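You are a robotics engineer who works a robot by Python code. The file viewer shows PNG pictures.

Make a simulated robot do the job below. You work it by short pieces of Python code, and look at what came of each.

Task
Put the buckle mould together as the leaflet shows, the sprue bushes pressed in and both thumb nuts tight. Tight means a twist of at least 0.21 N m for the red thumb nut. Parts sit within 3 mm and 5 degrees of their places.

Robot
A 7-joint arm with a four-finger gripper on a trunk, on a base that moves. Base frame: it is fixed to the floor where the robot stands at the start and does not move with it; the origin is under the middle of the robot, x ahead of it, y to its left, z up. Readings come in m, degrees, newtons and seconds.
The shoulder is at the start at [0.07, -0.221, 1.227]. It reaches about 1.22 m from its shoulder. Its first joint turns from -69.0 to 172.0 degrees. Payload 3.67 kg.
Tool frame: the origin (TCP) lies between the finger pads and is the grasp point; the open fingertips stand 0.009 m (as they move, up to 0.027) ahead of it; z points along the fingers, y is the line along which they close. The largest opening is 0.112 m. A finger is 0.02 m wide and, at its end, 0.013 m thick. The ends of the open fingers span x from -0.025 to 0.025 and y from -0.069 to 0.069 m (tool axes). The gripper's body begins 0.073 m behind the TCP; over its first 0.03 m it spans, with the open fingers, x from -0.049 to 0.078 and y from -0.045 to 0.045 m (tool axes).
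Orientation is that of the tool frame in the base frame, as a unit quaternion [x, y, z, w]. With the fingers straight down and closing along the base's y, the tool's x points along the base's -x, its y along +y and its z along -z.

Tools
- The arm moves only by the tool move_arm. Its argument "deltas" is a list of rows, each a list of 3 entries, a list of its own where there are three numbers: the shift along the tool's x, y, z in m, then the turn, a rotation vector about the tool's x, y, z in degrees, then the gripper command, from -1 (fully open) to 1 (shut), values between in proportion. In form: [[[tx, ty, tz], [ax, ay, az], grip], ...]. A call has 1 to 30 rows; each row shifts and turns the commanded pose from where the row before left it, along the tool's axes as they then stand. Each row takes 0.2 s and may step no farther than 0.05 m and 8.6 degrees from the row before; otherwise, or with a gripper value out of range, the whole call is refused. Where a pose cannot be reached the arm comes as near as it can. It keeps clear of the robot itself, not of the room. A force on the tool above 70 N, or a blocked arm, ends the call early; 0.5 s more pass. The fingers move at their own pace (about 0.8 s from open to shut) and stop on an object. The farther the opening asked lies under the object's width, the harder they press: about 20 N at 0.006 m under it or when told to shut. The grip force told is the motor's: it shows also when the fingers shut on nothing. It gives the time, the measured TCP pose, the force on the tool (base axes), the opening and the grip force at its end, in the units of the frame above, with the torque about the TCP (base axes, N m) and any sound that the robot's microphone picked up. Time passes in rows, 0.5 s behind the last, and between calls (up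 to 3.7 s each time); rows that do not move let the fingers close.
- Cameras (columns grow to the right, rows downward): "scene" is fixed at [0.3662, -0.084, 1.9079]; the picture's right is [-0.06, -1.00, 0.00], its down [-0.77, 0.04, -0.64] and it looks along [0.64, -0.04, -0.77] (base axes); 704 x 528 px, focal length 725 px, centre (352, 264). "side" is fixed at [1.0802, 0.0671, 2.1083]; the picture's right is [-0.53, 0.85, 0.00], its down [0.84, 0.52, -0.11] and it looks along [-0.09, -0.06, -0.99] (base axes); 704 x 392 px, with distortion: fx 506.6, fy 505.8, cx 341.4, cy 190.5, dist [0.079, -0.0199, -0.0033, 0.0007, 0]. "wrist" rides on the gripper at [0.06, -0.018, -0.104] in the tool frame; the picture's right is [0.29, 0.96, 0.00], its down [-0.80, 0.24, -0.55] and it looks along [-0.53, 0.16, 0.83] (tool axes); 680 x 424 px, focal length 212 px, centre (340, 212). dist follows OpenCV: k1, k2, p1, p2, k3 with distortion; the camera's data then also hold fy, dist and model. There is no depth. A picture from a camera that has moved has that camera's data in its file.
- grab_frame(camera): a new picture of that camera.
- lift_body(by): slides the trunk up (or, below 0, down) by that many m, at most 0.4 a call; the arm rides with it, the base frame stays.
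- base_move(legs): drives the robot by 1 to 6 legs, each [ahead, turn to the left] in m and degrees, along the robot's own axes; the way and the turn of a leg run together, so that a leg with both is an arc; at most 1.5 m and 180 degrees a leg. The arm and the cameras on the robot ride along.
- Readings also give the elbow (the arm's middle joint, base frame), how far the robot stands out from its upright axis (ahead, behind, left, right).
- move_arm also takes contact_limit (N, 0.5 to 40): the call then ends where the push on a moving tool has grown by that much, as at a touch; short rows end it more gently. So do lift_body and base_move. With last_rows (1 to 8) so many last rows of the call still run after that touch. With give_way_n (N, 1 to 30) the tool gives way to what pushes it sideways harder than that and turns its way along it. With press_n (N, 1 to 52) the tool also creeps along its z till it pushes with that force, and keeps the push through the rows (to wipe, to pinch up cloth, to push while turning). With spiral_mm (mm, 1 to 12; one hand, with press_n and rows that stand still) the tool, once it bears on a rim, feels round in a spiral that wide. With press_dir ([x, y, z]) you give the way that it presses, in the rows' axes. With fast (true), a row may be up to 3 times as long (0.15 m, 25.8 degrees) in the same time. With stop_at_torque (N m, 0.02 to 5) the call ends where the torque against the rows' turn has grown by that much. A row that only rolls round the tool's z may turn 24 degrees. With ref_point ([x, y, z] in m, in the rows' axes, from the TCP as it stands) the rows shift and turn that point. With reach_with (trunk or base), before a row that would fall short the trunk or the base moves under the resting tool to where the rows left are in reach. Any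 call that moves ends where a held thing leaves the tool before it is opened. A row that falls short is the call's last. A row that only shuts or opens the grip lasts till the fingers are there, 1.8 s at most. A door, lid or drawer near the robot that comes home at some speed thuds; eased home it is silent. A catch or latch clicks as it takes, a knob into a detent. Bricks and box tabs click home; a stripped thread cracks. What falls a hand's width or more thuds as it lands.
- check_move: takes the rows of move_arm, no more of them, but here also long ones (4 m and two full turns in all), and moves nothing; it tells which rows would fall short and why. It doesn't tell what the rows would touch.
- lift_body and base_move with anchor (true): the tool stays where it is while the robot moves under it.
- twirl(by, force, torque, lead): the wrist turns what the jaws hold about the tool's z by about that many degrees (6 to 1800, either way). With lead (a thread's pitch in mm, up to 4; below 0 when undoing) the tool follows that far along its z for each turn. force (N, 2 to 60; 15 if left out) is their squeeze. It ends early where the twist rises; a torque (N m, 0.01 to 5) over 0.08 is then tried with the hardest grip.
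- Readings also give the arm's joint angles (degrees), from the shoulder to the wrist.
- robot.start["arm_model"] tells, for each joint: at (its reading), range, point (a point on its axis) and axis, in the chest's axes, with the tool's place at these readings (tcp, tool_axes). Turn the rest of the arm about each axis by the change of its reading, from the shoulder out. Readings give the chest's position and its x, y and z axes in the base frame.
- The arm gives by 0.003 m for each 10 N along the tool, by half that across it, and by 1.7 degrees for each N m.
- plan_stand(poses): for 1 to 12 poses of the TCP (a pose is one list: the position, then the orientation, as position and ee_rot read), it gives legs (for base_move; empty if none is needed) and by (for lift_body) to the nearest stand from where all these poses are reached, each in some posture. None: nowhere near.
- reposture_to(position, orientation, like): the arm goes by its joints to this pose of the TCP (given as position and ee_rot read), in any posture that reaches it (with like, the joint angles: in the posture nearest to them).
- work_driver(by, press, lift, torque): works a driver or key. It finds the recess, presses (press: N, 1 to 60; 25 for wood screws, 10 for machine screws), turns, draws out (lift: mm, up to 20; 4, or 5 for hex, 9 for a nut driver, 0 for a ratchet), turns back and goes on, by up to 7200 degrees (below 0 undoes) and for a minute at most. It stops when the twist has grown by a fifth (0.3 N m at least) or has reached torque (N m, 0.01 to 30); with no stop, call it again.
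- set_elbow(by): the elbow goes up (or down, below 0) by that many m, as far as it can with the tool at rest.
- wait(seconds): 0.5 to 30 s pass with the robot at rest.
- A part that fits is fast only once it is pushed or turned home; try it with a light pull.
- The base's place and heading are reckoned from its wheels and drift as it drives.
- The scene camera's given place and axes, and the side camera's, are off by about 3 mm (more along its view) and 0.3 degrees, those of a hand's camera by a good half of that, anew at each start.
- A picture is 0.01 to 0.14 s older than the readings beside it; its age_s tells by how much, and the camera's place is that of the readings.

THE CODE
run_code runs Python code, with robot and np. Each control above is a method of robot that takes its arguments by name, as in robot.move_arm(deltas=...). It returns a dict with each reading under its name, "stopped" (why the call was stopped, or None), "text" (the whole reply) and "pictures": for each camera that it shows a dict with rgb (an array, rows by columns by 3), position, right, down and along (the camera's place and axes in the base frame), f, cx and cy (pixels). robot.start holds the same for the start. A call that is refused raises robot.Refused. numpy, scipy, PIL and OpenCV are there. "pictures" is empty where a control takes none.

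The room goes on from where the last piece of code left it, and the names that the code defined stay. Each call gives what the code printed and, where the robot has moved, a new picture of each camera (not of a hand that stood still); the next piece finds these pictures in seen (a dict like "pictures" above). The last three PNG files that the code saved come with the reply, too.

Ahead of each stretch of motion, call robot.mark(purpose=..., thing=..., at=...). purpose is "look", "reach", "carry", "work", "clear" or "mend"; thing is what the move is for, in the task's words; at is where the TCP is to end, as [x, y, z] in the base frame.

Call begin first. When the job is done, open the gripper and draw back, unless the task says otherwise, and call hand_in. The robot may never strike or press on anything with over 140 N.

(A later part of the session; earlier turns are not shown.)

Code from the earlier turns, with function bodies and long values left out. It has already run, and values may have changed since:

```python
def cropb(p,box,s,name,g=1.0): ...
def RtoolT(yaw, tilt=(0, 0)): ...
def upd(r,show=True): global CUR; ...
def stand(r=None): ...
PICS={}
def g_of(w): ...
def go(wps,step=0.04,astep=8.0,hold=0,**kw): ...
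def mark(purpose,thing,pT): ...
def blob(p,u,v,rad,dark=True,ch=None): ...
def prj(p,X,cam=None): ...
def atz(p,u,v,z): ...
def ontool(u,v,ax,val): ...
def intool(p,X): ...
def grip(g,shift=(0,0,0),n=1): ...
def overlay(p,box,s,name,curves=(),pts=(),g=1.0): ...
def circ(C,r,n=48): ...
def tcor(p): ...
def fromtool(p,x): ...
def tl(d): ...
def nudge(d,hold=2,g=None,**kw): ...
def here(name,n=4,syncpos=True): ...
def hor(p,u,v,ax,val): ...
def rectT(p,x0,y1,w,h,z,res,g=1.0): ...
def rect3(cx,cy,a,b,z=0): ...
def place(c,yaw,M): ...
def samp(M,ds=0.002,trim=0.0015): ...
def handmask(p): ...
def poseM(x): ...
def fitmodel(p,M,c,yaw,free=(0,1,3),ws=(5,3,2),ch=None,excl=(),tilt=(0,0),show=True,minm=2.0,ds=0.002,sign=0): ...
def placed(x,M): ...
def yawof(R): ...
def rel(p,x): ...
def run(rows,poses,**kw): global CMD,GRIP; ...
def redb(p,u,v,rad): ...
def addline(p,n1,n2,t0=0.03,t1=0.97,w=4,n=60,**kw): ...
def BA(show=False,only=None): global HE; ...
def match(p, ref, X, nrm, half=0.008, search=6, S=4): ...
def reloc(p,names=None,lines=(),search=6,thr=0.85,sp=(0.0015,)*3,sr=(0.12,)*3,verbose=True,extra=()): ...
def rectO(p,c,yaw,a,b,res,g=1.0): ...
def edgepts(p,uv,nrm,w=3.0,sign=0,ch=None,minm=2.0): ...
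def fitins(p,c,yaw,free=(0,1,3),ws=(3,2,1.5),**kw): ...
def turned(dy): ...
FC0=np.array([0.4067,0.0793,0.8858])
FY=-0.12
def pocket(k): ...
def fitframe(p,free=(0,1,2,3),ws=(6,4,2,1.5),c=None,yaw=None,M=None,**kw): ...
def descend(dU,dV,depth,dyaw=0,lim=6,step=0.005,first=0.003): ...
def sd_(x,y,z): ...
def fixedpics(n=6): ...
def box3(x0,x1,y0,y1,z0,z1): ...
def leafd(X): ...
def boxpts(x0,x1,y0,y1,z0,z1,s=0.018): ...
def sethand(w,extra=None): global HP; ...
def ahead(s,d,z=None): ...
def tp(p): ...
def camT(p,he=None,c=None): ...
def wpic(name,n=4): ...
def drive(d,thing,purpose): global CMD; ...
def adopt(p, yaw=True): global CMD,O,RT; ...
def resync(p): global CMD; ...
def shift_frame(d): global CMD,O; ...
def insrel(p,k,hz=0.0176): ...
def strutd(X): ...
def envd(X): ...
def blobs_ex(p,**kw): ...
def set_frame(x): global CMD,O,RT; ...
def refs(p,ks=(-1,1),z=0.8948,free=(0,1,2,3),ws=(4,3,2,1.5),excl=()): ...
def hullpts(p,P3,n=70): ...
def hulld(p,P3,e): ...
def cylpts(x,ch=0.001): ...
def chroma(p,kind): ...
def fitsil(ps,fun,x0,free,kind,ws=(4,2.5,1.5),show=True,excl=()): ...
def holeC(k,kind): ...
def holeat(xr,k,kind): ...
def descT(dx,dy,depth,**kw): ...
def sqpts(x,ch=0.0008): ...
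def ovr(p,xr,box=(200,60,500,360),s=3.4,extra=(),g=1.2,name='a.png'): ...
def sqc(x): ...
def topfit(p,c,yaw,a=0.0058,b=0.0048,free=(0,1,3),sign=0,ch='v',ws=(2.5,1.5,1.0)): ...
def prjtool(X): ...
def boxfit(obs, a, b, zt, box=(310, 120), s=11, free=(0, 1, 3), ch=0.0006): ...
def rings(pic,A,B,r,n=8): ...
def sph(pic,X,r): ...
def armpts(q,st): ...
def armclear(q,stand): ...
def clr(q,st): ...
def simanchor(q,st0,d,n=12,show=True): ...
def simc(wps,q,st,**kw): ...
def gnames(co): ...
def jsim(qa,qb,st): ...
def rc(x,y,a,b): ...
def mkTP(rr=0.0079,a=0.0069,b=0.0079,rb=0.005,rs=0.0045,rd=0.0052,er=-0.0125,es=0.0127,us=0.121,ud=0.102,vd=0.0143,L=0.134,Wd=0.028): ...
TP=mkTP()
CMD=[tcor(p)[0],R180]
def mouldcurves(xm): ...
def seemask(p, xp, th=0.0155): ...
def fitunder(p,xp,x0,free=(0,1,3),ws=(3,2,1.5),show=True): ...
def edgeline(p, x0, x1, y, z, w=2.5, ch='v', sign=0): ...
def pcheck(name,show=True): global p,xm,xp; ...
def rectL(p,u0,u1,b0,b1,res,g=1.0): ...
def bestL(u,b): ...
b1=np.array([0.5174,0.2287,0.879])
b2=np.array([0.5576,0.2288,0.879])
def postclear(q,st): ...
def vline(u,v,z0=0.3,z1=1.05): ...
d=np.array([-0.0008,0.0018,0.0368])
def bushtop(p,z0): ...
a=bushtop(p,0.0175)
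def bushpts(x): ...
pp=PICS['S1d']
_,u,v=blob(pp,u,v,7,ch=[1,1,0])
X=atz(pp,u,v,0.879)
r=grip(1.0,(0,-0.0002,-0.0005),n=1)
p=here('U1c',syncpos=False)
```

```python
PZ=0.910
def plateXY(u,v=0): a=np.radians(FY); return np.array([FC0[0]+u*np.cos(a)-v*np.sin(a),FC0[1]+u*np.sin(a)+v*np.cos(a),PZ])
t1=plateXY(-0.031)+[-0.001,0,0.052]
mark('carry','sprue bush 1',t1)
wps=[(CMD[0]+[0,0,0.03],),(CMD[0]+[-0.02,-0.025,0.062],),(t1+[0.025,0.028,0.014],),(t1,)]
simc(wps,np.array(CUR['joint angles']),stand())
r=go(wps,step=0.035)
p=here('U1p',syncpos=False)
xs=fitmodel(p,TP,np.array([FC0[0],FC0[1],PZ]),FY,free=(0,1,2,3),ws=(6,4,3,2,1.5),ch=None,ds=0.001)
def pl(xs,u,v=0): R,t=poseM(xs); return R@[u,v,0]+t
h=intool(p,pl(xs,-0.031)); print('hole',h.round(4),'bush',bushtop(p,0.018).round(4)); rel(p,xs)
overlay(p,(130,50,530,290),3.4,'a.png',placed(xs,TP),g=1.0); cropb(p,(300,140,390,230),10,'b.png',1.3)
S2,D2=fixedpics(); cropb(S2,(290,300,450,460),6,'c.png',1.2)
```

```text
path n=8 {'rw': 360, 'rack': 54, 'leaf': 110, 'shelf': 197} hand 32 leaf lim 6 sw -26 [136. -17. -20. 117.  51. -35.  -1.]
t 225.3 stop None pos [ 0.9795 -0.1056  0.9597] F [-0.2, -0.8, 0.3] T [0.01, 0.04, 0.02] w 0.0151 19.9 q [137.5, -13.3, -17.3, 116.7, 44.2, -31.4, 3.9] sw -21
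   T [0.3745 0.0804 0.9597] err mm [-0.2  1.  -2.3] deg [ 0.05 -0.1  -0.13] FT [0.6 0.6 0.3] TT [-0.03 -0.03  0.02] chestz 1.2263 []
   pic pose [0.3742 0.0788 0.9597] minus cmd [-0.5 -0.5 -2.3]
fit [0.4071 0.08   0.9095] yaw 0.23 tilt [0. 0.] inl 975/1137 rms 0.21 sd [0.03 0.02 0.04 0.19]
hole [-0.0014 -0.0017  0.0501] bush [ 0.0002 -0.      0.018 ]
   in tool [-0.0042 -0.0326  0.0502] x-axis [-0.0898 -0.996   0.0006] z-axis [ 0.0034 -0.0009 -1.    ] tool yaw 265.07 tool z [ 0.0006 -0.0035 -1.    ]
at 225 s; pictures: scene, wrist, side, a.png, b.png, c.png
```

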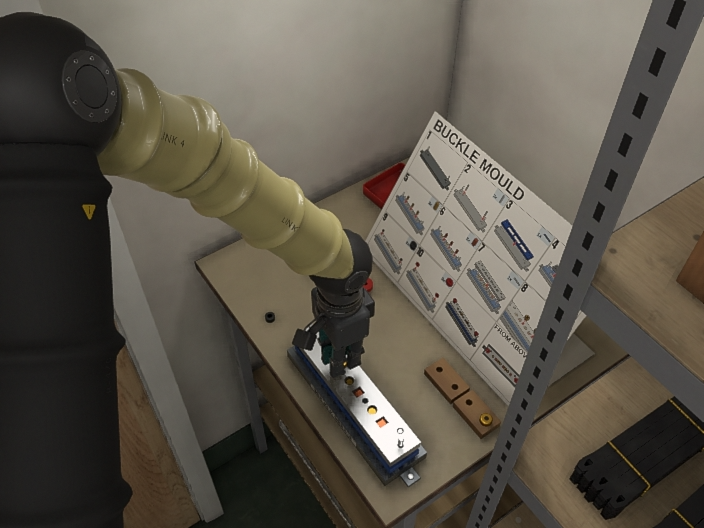

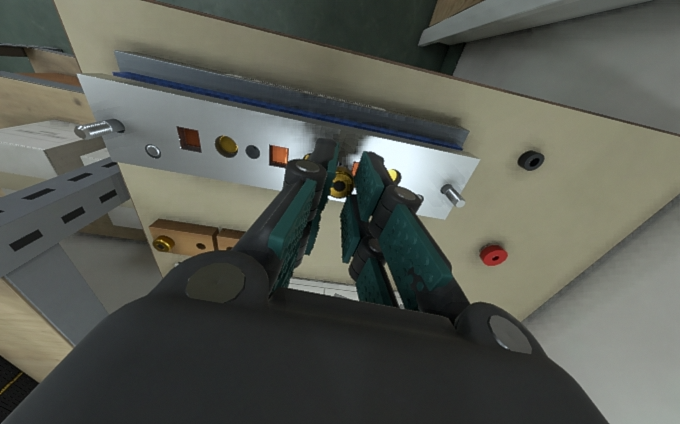

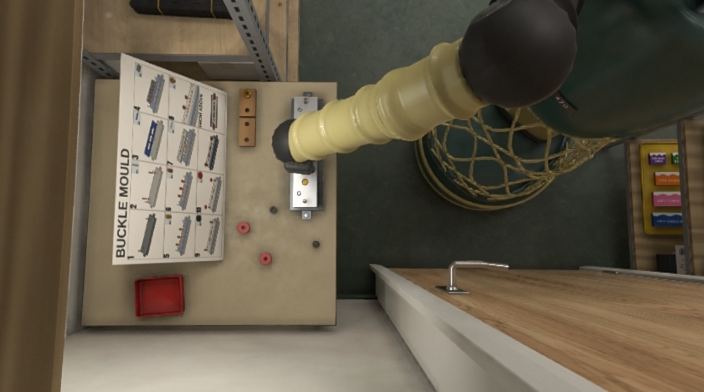

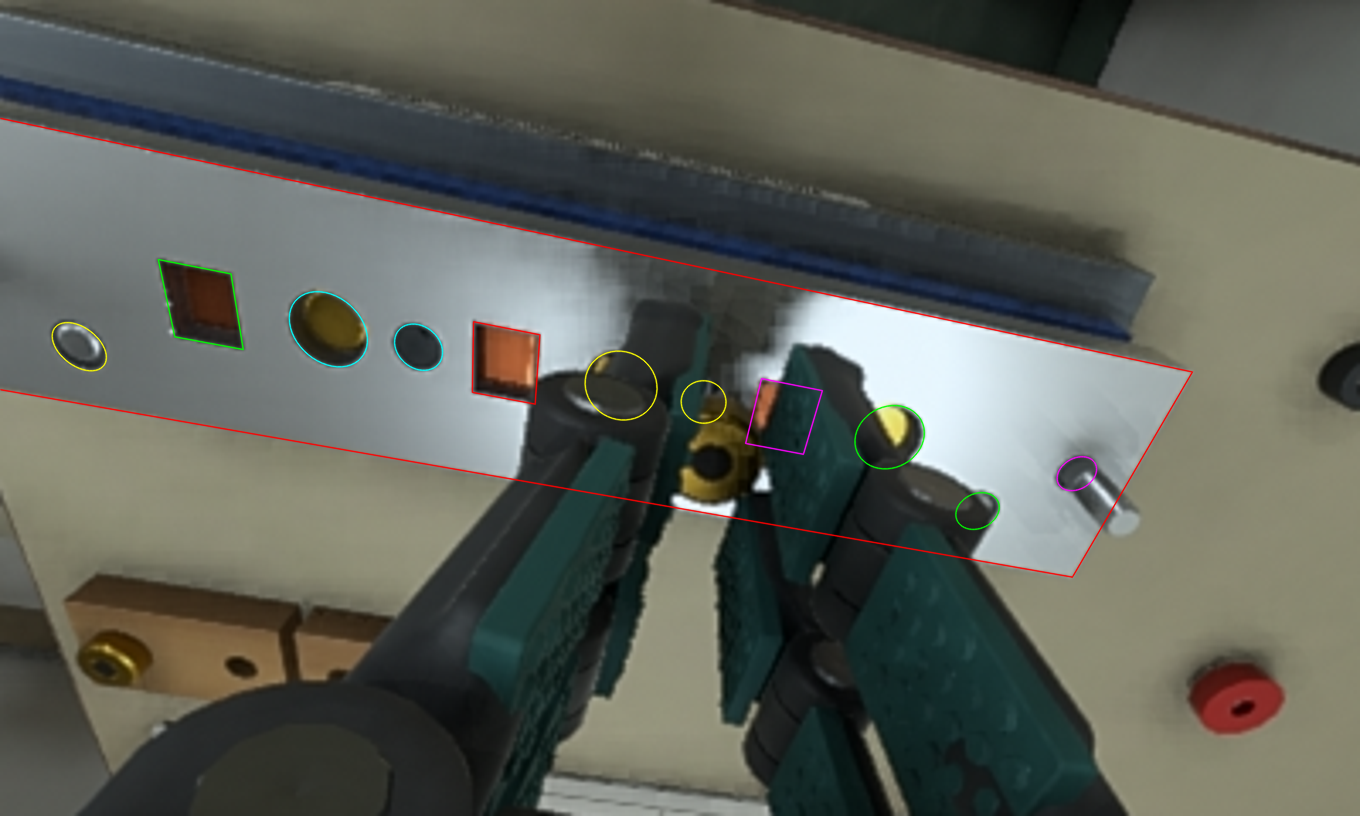

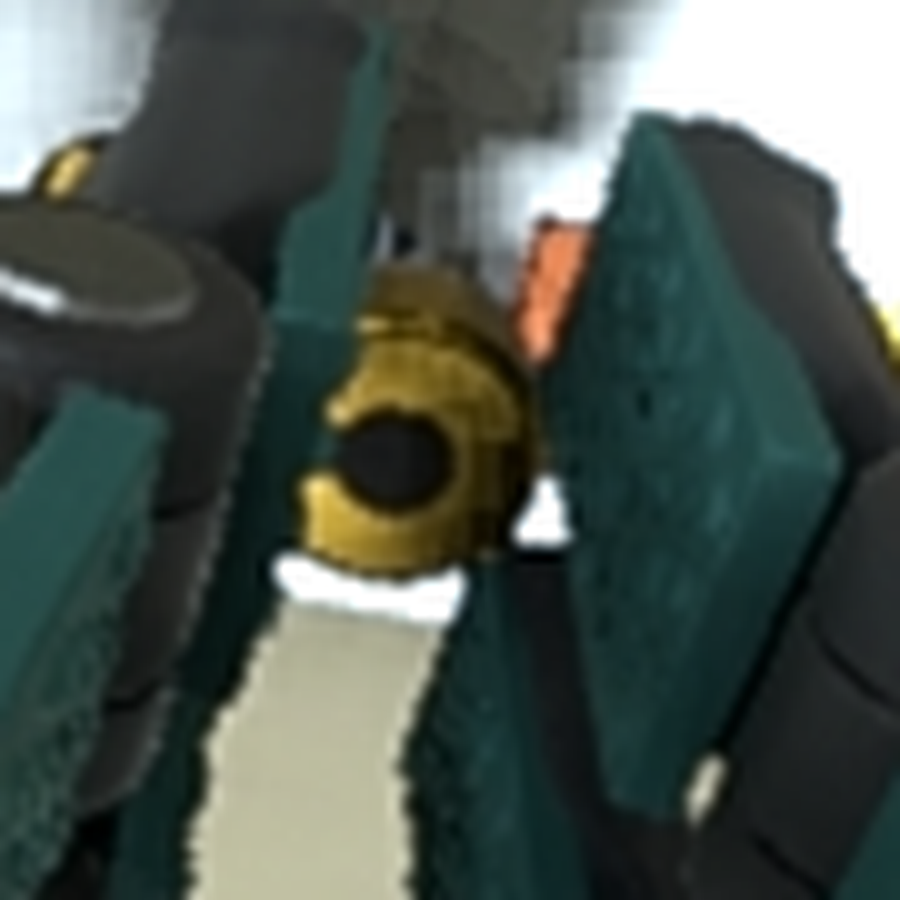

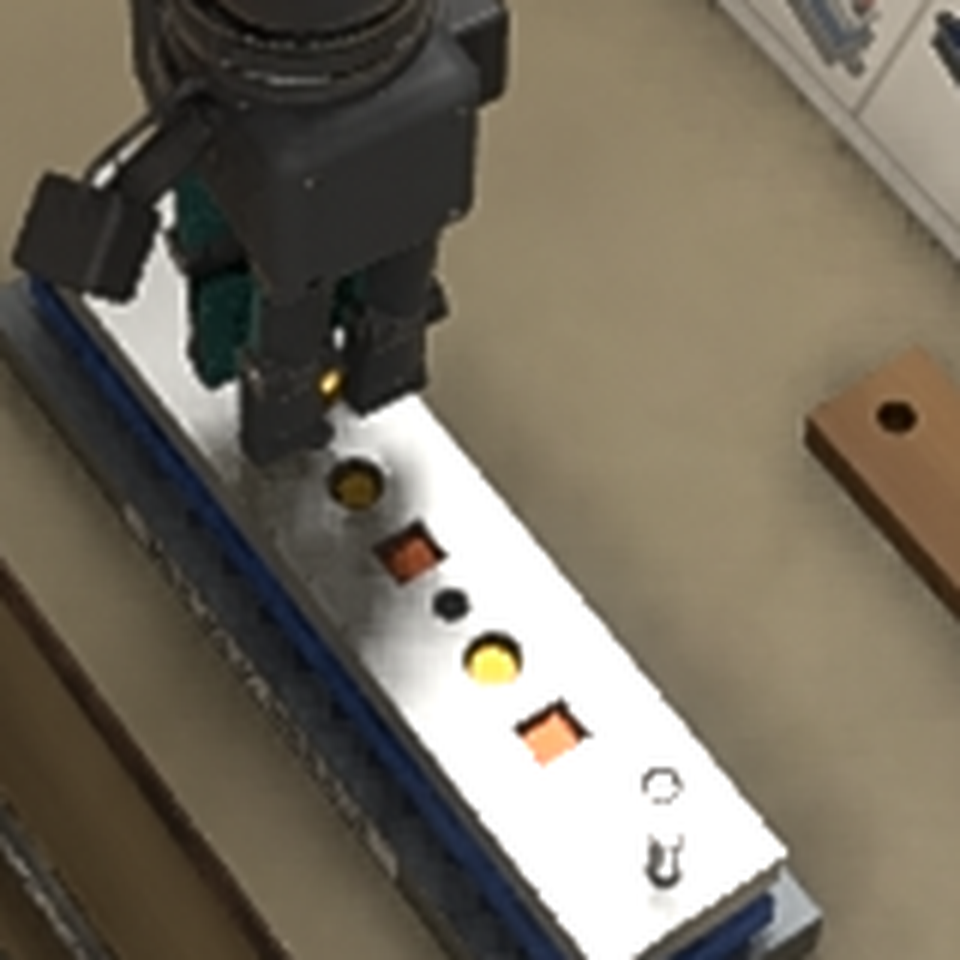

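```python
def ucheck(name,u):
    global p,xs
    p=here(name,syncpos=False)
    xs=fitmodel(p,TP,np.array([FC0[0],FC0[1],PZ]),FY,free=(0,1,2,3),ws=(5,3,2,1.5),ch=None,ds=0.001)
    h=intool(p,pl(xs,u)); b=bushtop(p,0.018); print('hole',h.round(4),'bush',b.round(4)); cropb(p,(300,140,390,230),10,'b.png',1.3); return h,b
mark('carry','sprue bush 1',tl([-0.0014,-0.0015,0.022]))
r=descT(-0.0014,-0.0015,0.023,lim=6,first=0.002,step=0.004)
h,b=ucheck('U1i',-0.031)
```

```text
t 227.0 stop None pos [ 0.9777 -0.106   0.9395] F [-0.3, -3.3, 2.1] T [-0.07, 0.06, 0.03] w 0.0151 19.4 q [135.6, -12.1, -16.5, 116.6, 44.8, -29.1, 3.2] sw -20
   T [0.3763 0.0798 0.9395] err mm [-0.1 -0.9  0.5] deg [ 0.05 -0.1  -0.07] FT [2.  2.6 2.1] TT [ 0.03 -0.09  0.03] chestz 1.2263 ['heard: snap']
   went down 20.2 mm
   pic pose [0.3769 0.0784 0.9399] minus cmd [ 0.6 -2.2  0.9]
fit [0.4078 0.079  0.9113] yaw 0.30 tilt [0. 0.] inl 972/1132 rms 0.22 sd [0.03 0.02 0.03 0.18]
hole [-0.0005  0.0002  0.0286] bush [ 0.0002 -0.      0.018 ]
at 227 s; pictures: scene, wrist, side, b.png
```

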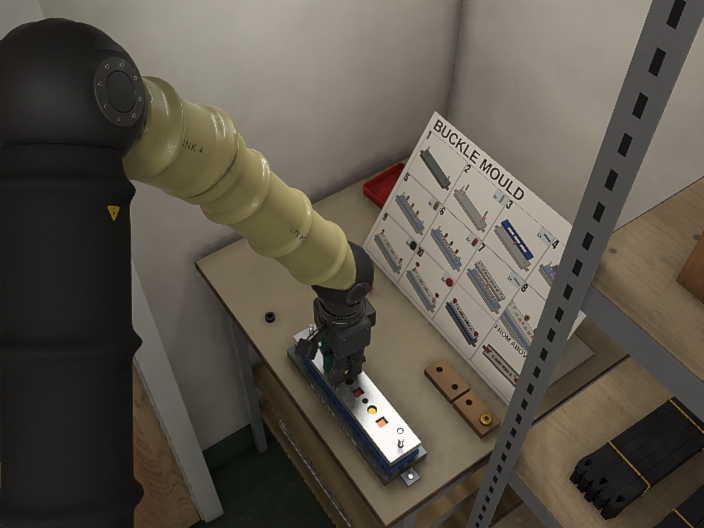

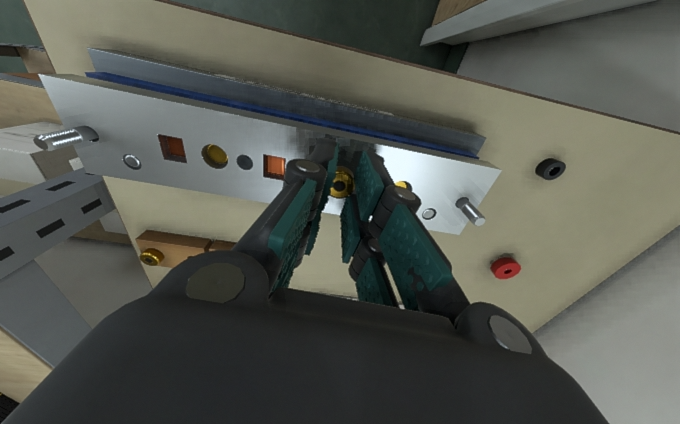

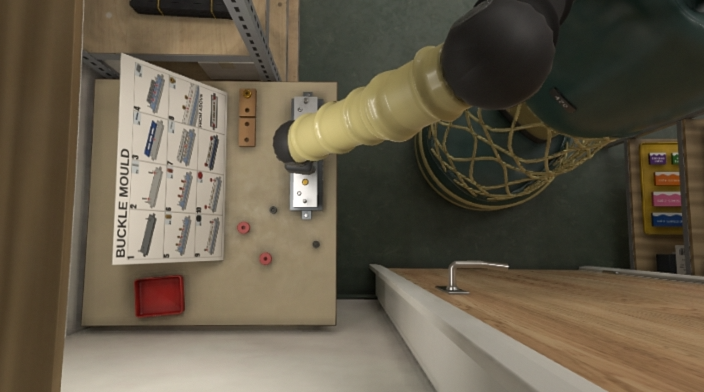

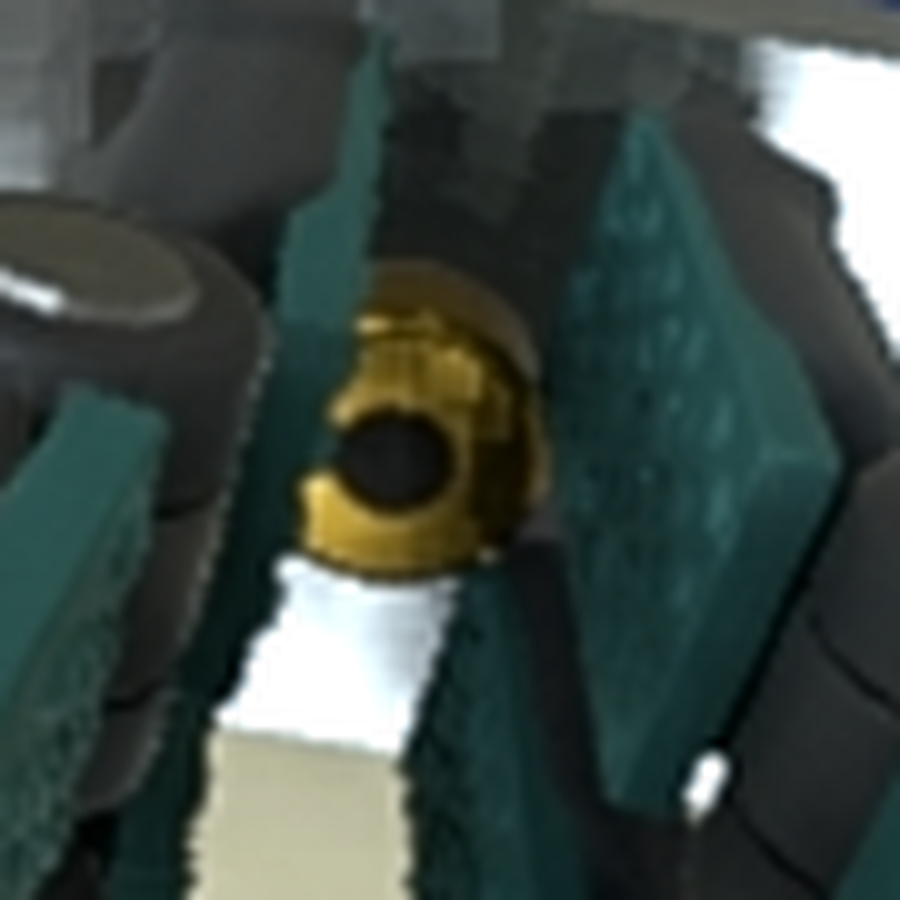

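```python
mark('work','sprue bush 1',tl([0,0,0.001]))
r=nudge([-0.0004,0.0001,0.0045],hold=2)
h,b=ucheck('U1j',-0.031)
```

```text
t 227.7 stop None pos [ 0.9777 -0.106   0.9395] F [-0.7, 0.8, 13.2] T [-0.01, 0.04, 0.01] w 0.0151 19.8 q [135.5, -12.0, -16.5, 116.5, 44.7, -29.1, 3.2] sw -20
   T [0.3763 0.0798 0.9395] err mm [ 0.  -1.3  5. ] deg [ 0.    0.   -0.07] FT [ 0.2 -1.1 13.2] TT [-0.01 -0.04  0.01] chestz 1.2275 ['mean force: [-0.91, -0.29, 13.57]']
   pic pose [0.3769 0.0784 0.9399] minus cmd [ 0.6 -2.6  5.4]
fit [0.4078 0.079  0.9112] yaw 0.31 tilt [0. 0.] inl 964/1135 rms 0.22 sd [0.03 0.02 0.03 0.17]
hole [-0.0005  0.0002  0.0286] bush [ 0.0002 -0.      0.018 ]
at 228 s; pictures: scene, wrist, side, b.png
```

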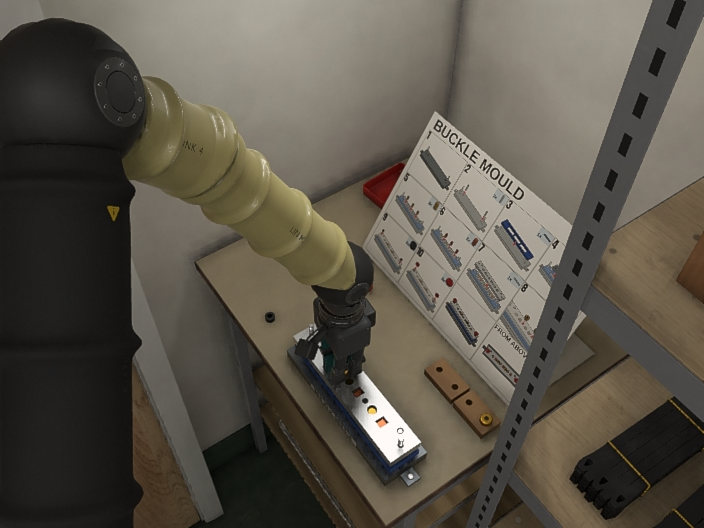

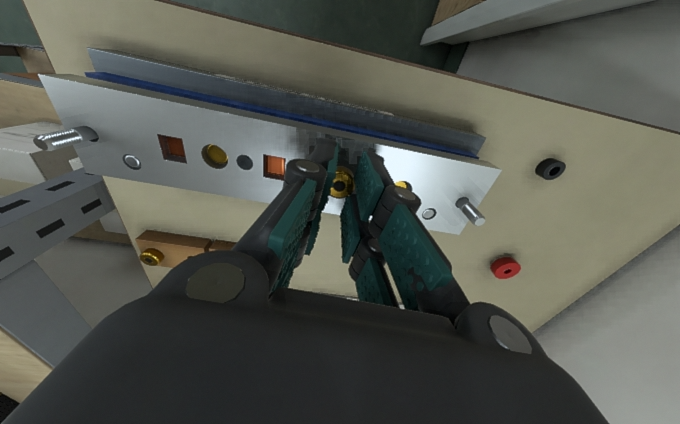

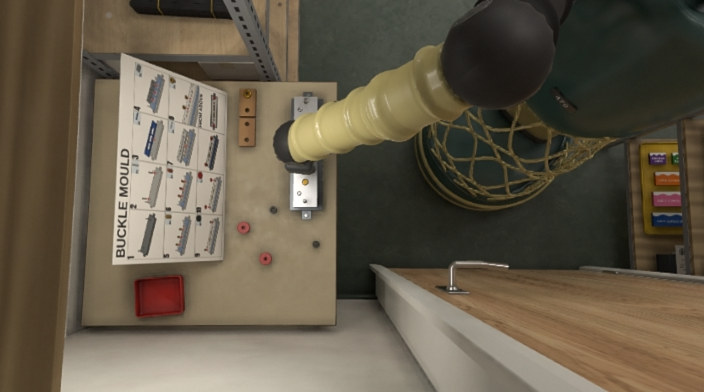

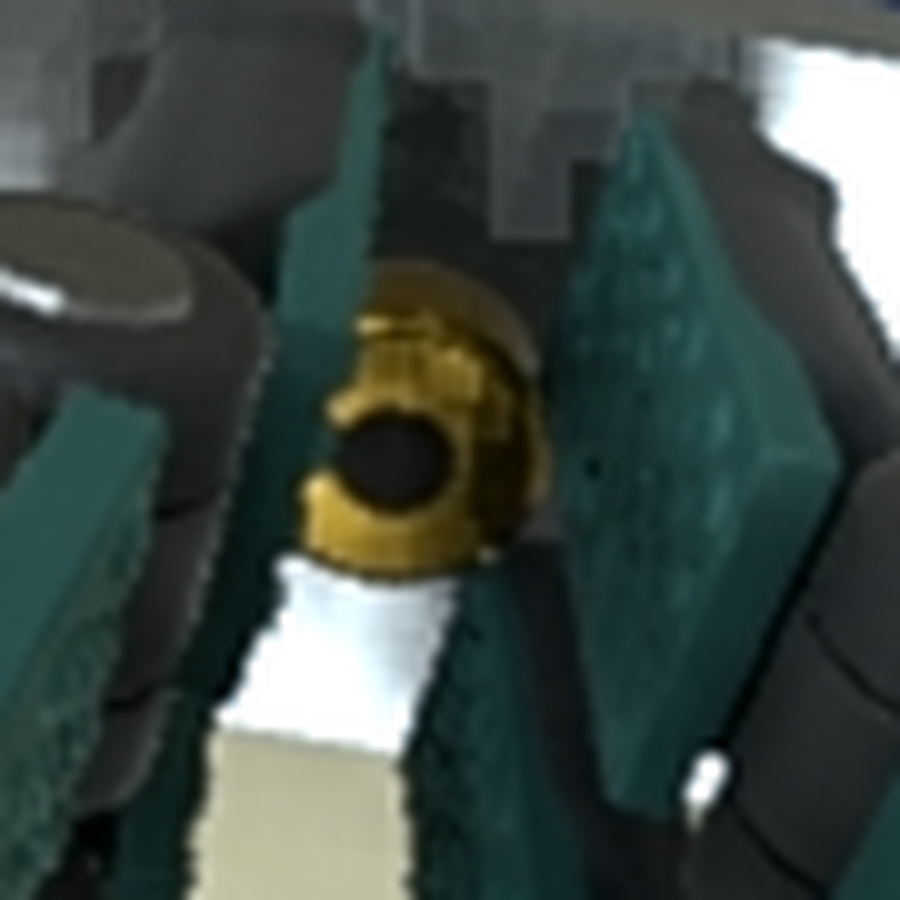

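```python
r=nudge([0,0,-0.0066],hold=2)
h,b=ucheck('U1k',-0.031)
```

```text
t 228.4 stop None pos [ 0.9778 -0.1062  0.9396] F [-0.9, 0.5, -4.5] T [0.0, -0.01, 0.0] w 0.0151 19.4 q [135.7, -12.0, -16.5, 116.6, 44.7, -29.1, 3.3] sw -20
   T [0.3763 0.08   0.9396] err mm [ 0.  -1.  -1.5] deg [-0.1  -0.05 -0.13] FT [ 0.5 -0.9 -4.5] TT [0.01 0.01 0.  ] chestz 1.2269 ['mean force: [-0.36, 0.44, -3.75]']
   pic pose [0.3769 0.0786 0.94  ] minus cmd [ 0.7 -2.4 -1.1]
fit [0.4077 0.0791 0.9113] yaw 0.22 tilt [0. 0.] inl 976/1135 rms 0.21 sd [0.03 0.02 0.03 0.18]
hole [-0.0005  0.0003  0.0287] bush [ 0.0002 -0.      0.018 ]
at 228 s; pictures: scene, wrist, side, b.png
```

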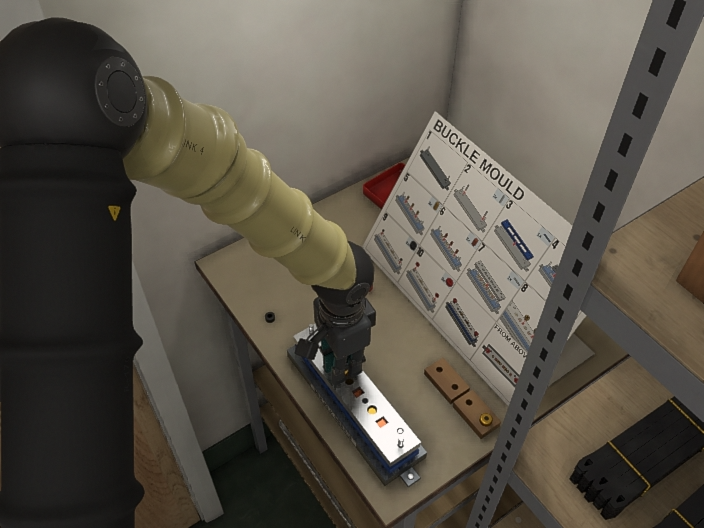

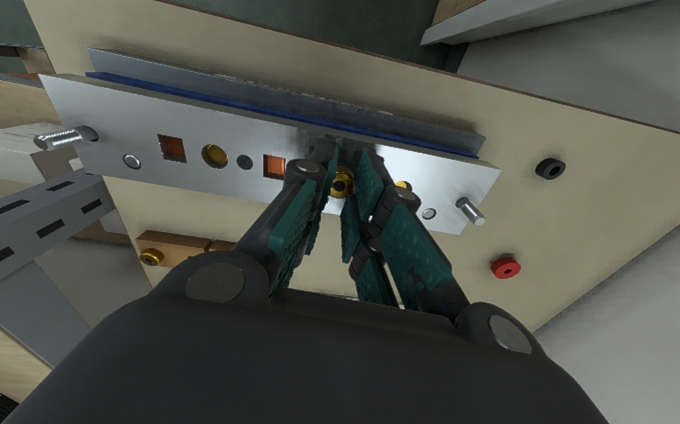

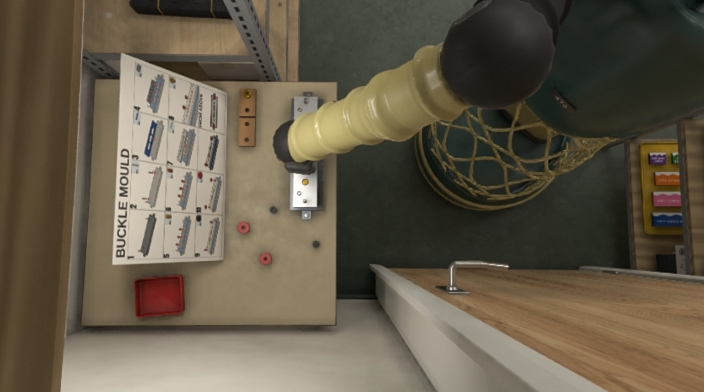

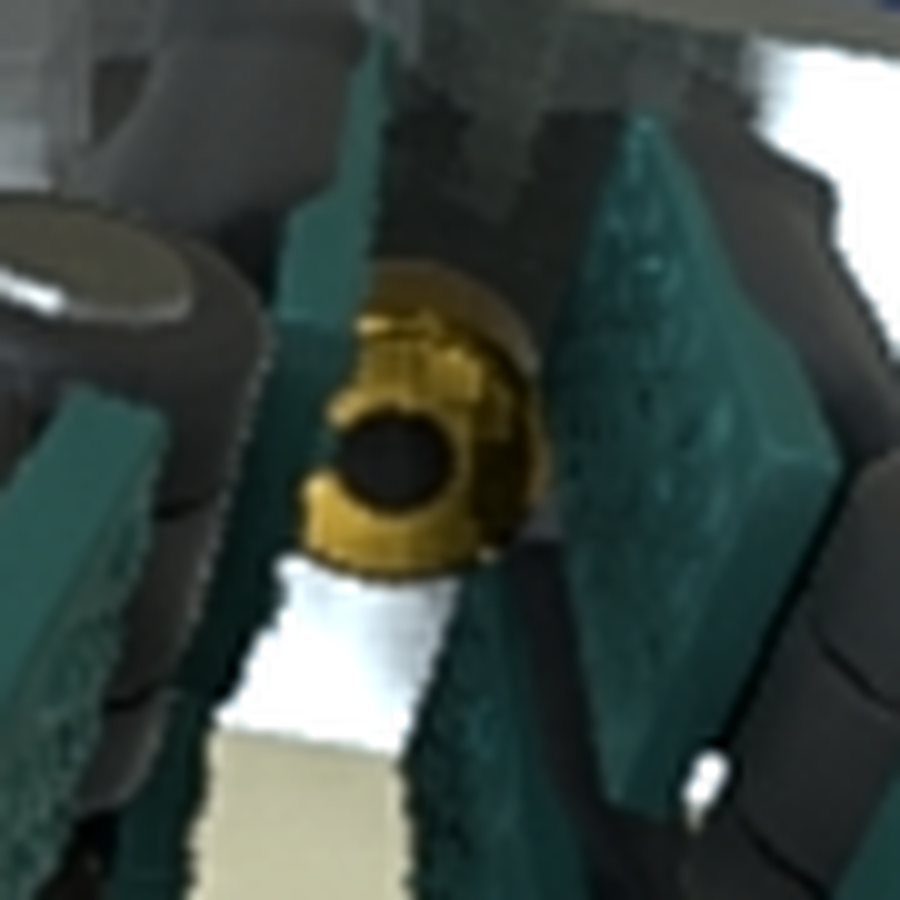

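```python
mark('clear','sprue bush 1',CMD[0]+[0,0,0.03])
r=grip(g_of(0.028),(0,0,0.001),n=0)
sethand(0.028); Rg=RtoolT(260)
wps=[(CMD[0]+[0,0,0.022],),(np.array([0.40,0.11,0.975]),),(np.array([0.50,0.218,0.96]),Rg),(b2+[-0.012,0,0.064],),(b2+[-0.002,0,0.056],)]
qa=simc(wps,np.array(CUR['joint angles']),stand()); print(postclear(qa,stand())); qb=simc([(b2+[0,0,0.018],)],qa,stand()); print(postclear(qb,stand()))
mark('reach','sprue bush 2',b2+[0,0,0.018])
r=go(wps)
p=here('U2h',syncpos=False)
a=bushtop(p,tcor(p)[0][2]-0.879) if False else None
zt=tcor(p)[0][2]-0.879; u,v=prj(p,b2)[0]; _,u,v=blob(p,u,v,7,ch=[1,1,0]); a=ontool(u,v,2,zt); print(a.round(4),fromtool(p,a).round(4),postclear(np.array(CUR['joint angles']),stand()))
X=fromtool(p,a); overlay(p,(300,120,390,210),10,'a.png',[circ(X,0.0095),circ(X,0.0038)],g=1.4)
```

```text
t 229.1 stop None pos [ 0.9773 -0.1071  0.9393] F [0.1, -0.1, -0.1] T [0.01, -0.01, 0.03] w 0.0283 0.0 q [135.7, -12.0, -16.6, 116.5, 44.6, -29.2, 3.4] sw -20
   T [0.3772 0.0805 0.9393] err mm [ 0.9 -0.5 -0.8] deg [-0.1  -0.05 -0.13] FT [-0.   0.1 -0.1] TT [-0.    0.01  0.03] chestz 1.2272 []
path n=8 {'rw': 362, 'rack': 15, 'leaf': 120, 'shelf': 176} hand 9 rack lim 10 sw -19 [132.   6. -31. 109.  38. -32.  -6.]
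(18, 15)
path n=1 {'rw': 362, 'rack': 13, 'leaf': 101, 'shelf': 174} hand 7 rack lim 31 sw -18 [129.   8. -29. 108.  39. -29.  -7.]
(16, 16)
t 231.2 stop None pos [ 0.9089 -0.327   0.9341] F [0.9, 1.1, -0.6] T [-0.02, -0.01, 0.0] w 0.0283 0.1 q [132.2, 6.1, -30.3, 108.5, 36.8, -31.5, -5.1] sw -18
   T [0.5536 0.2286 0.9341] err mm [-2.  -0.2 -0.9] deg [-0.05  0.1   0.13] FT [-1.4 -0.4 -0.6] TT [ 0.02 -0.    0.  ] chestz 1.2271 []
   pic pose [0.5549 0.2274 0.9335] minus cmd [-0.7 -1.4 -1.5]
[-0.0021 -0.0019  0.0545] [0.5572 0.229  0.879 ] (19, 16)
at 231 s; pictures: scene, wrist, side, a.png
```

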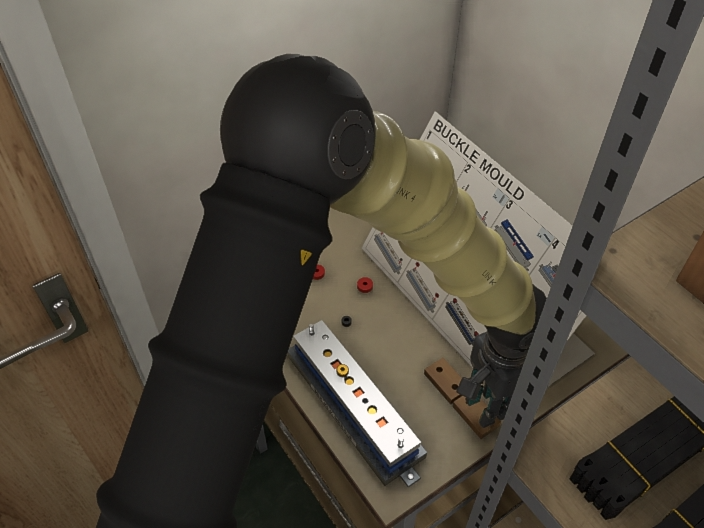

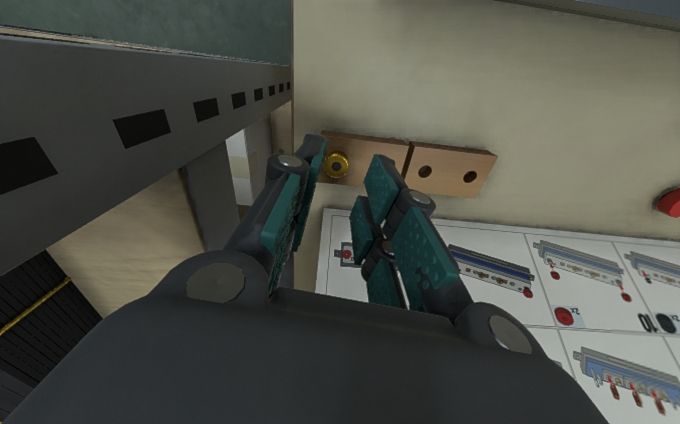

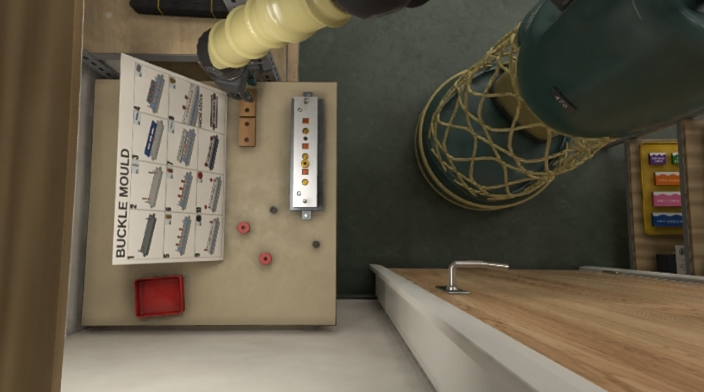

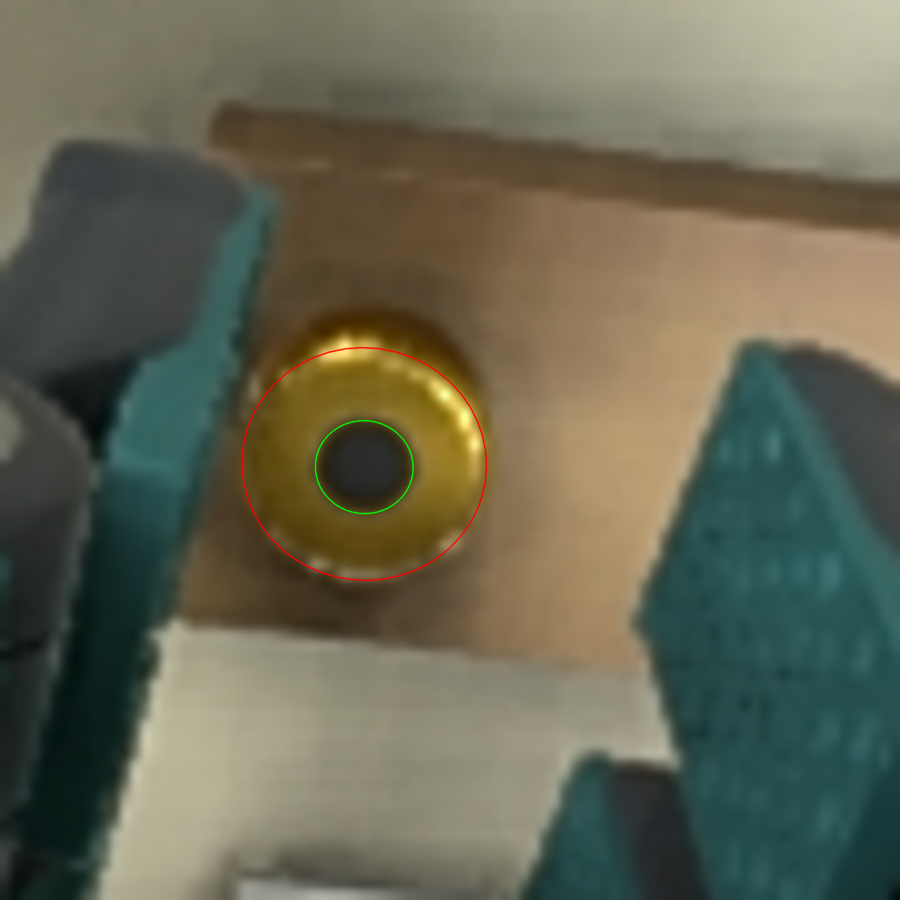

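```python
d=np.array([-0.0019,-0.0017,0.0362]); mark('reach','sprue bush 2',tl(d))
r=go([(tl([d[0],d[1],0.012]),),(tl(d),)],step=0.025)
p=here('U2g',syncpos=False)
a=bushtop(p,0.018); print(a.round(4))
X=fromtool(p,a); overlay(p,(300,150,390,240),10,'a.png',[circ(X,0.0095),circ(X,0.0038)],g=1.4)
assert np.hypot(a[0],a[1])<0.0015 and np.linalg.norm(r['force'])<3
r=grip(1.0,(float(a[0]-0.0002)*0.9,float(a[1])*0.9,0),n=1)
p=here('U2c',syncpos=False); cropb(p,(300,150,390,240),10,'b.png',1.4)
```

```text
t 232.0 stop None pos [ 0.9067 -0.3304  0.8993] F [1.3, -0.2, 0.1] T [0.01, -0.03, 0.0] w 0.0283 0.0 q [129.1, 7.8, -28.9, 107.5, 38.1, -28.9, -6.3] sw -18
   T [0.5573 0.2302 0.8993] err mm [-0.3 -0.2  0.5] deg [-0.1  -0.05  0.13] FT [-1.   0.9  0.1] TT [0.01 0.03 0.  ] chestz 1.2272 []
   pic pose [0.5562 0.2294 0.8984] minus cmd [-1.4 -1.  -0.4]
[-0.     -0.0001  0.018 ]
t 232.7 stop None pos [ 0.9068 -0.3309  0.8988] F [0.0, -0.1, -0.3] T [0.02, -0.06, -0.02] w 0.0152 20.0 q [129.2, 7.9, -28.9, 107.5, 38.1, -28.9, -6.4] sw -18
   T [0.5574 0.2307 0.8988] err mm [-0.3  0.1  0. ] deg [-0.1  -0.05  0.13] FT [ 0.1  0.1 -0.3] TT [ 0.02  0.06 -0.02] chestz 1.2271 []
   pic pose [0.5564 0.2298 0.8979] minus cmd [-1.4 -0.8 -0.9]
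at 233 s; pictures: scene, wrist, side, a.png, b.png
```

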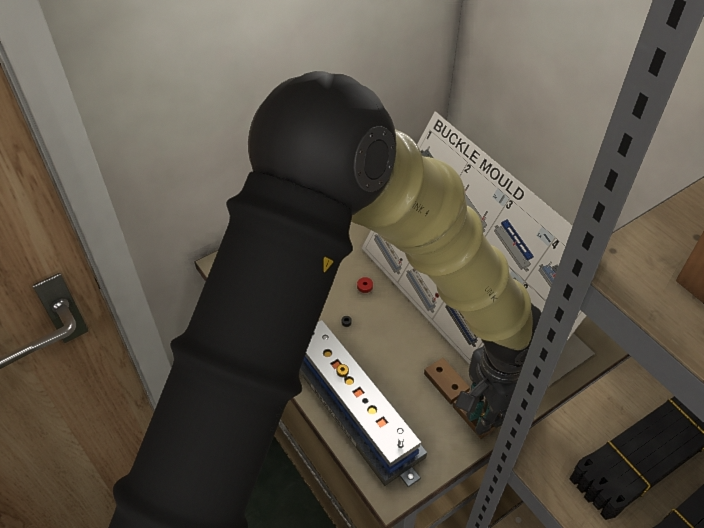

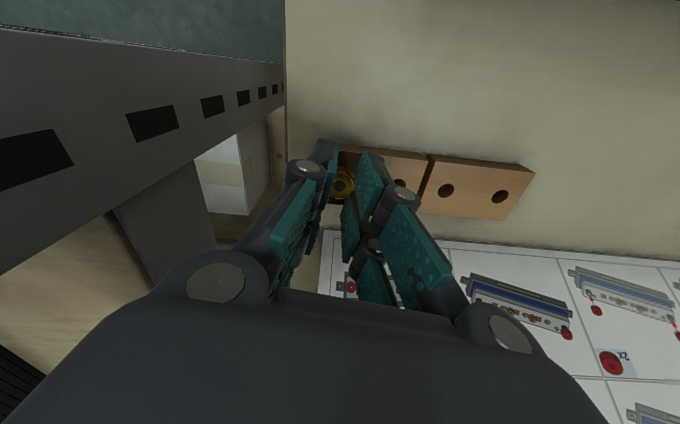

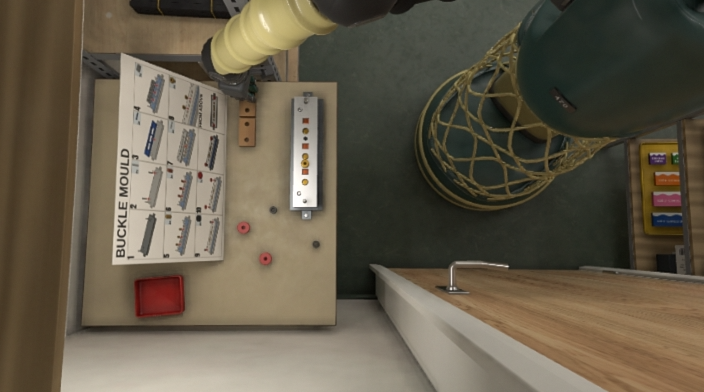

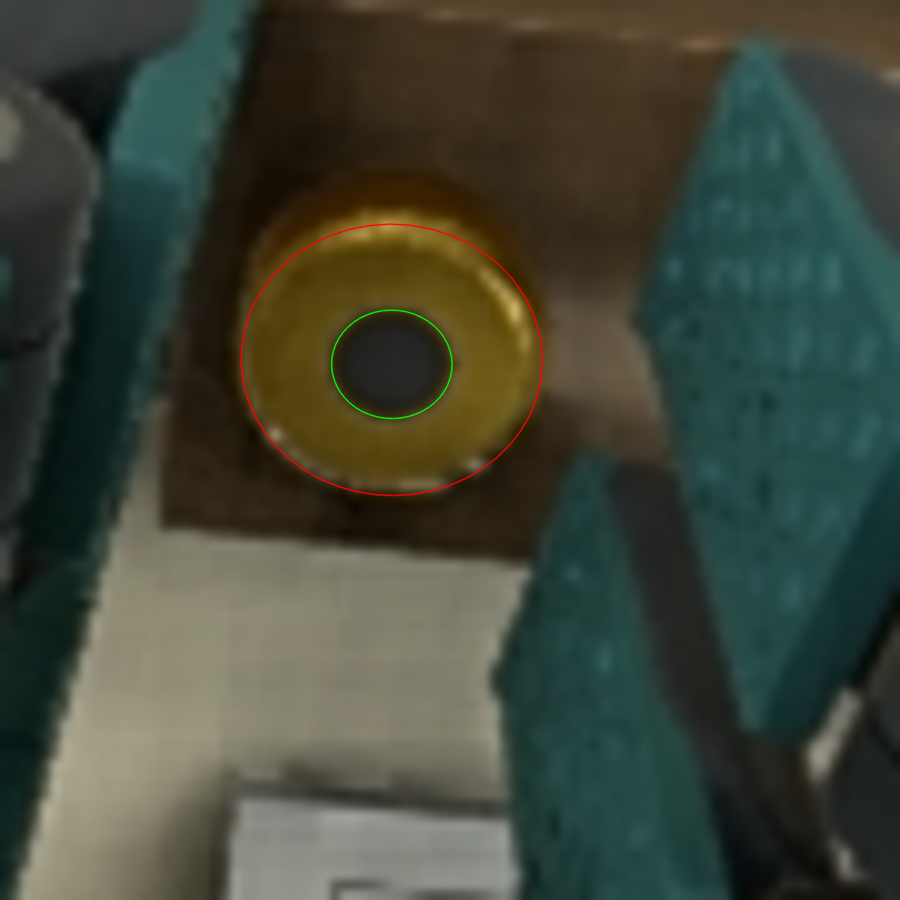

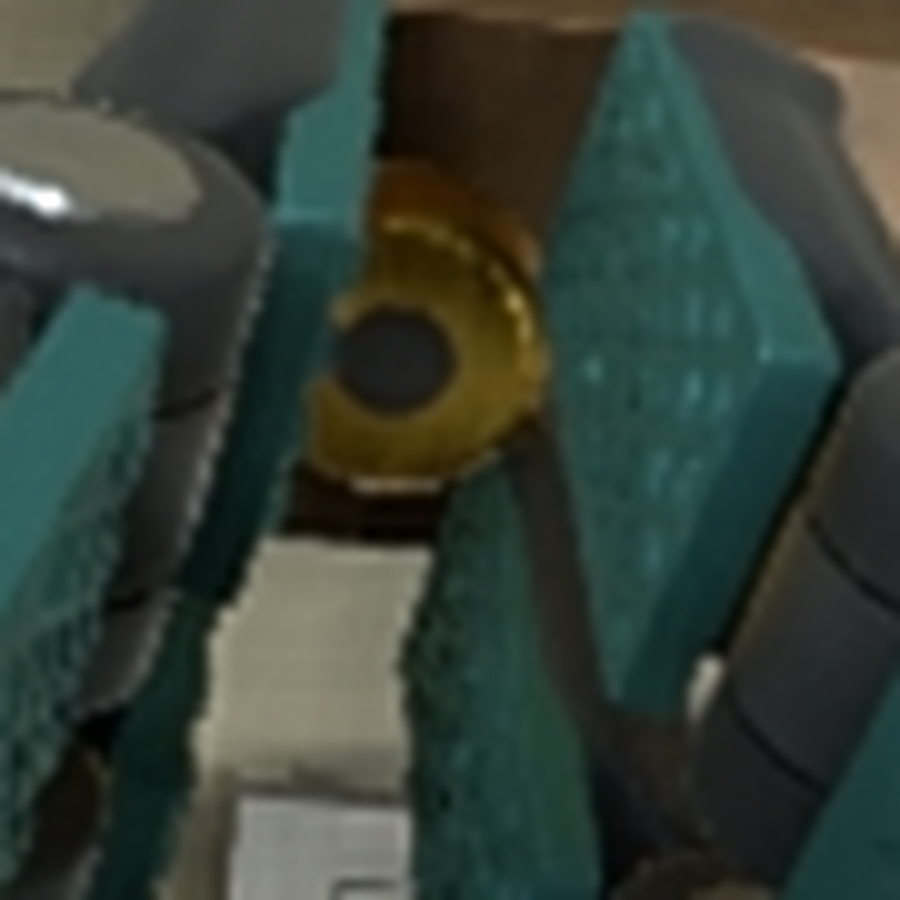

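```python
t1=plateXY(0.031)+[0.001,0,0.052]
mark('carry','sprue bush 2',t1)
wps=[(CMD[0]+[0,0,0.03],),(CMD[0]+[-0.03,-0.006,0.058],),(t1+[0.025,0.04,0.014],),(t1,)]
simc(wps,np.array(CUR['joint angles']),stand())
r=go(wps,step=0.035)
h,b=ucheck('U2p',0.031)
overlay(p,(170,70,570,310),3.4,'a.png',placed(xs,TP),g=1.0)
```

```text
path n=8 {'rw': 360, 'rack': 13, 'leaf': 109, 'shelf': 175} hand 7 rack lim 14 sw -19 [139.  -9. -20. 122.  44. -28.   2.]
t 235.0 stop None pos [ 0.9257 -0.1407  0.9608] F [-0.2, 0.1, -0.4] T [0.01, 0.02, 0.03] w 0.0152 19.4 q [139.2, -8.5, -19.5, 121.7, 43.9, -27.7, 2.5] sw -19
   T [0.4388 0.0809 0.9608] err mm [ 0.1  1.6 -1.2] deg [0.   0.   0.13] FT [ 0.1 -0.2 -0.4] TT [-0.02 -0.01  0.03] chestz 1.2266 []
   pic pose [0.4393 0.0797 0.961 ] minus cmd [ 0.6  0.5 -1. ]
fit [0.4076 0.0803 0.91  ] yaw 0.20 tilt [0. 0.] inl 950/1139 rms 0.23 sd [0.03 0.02 0.03 0.2 ]
hole [-0.0007  0.0009  0.051 ] bush [0.0002 0.     0.018 ]
at 235 s; pictures: scene, wrist, side, b.png, a.png
```

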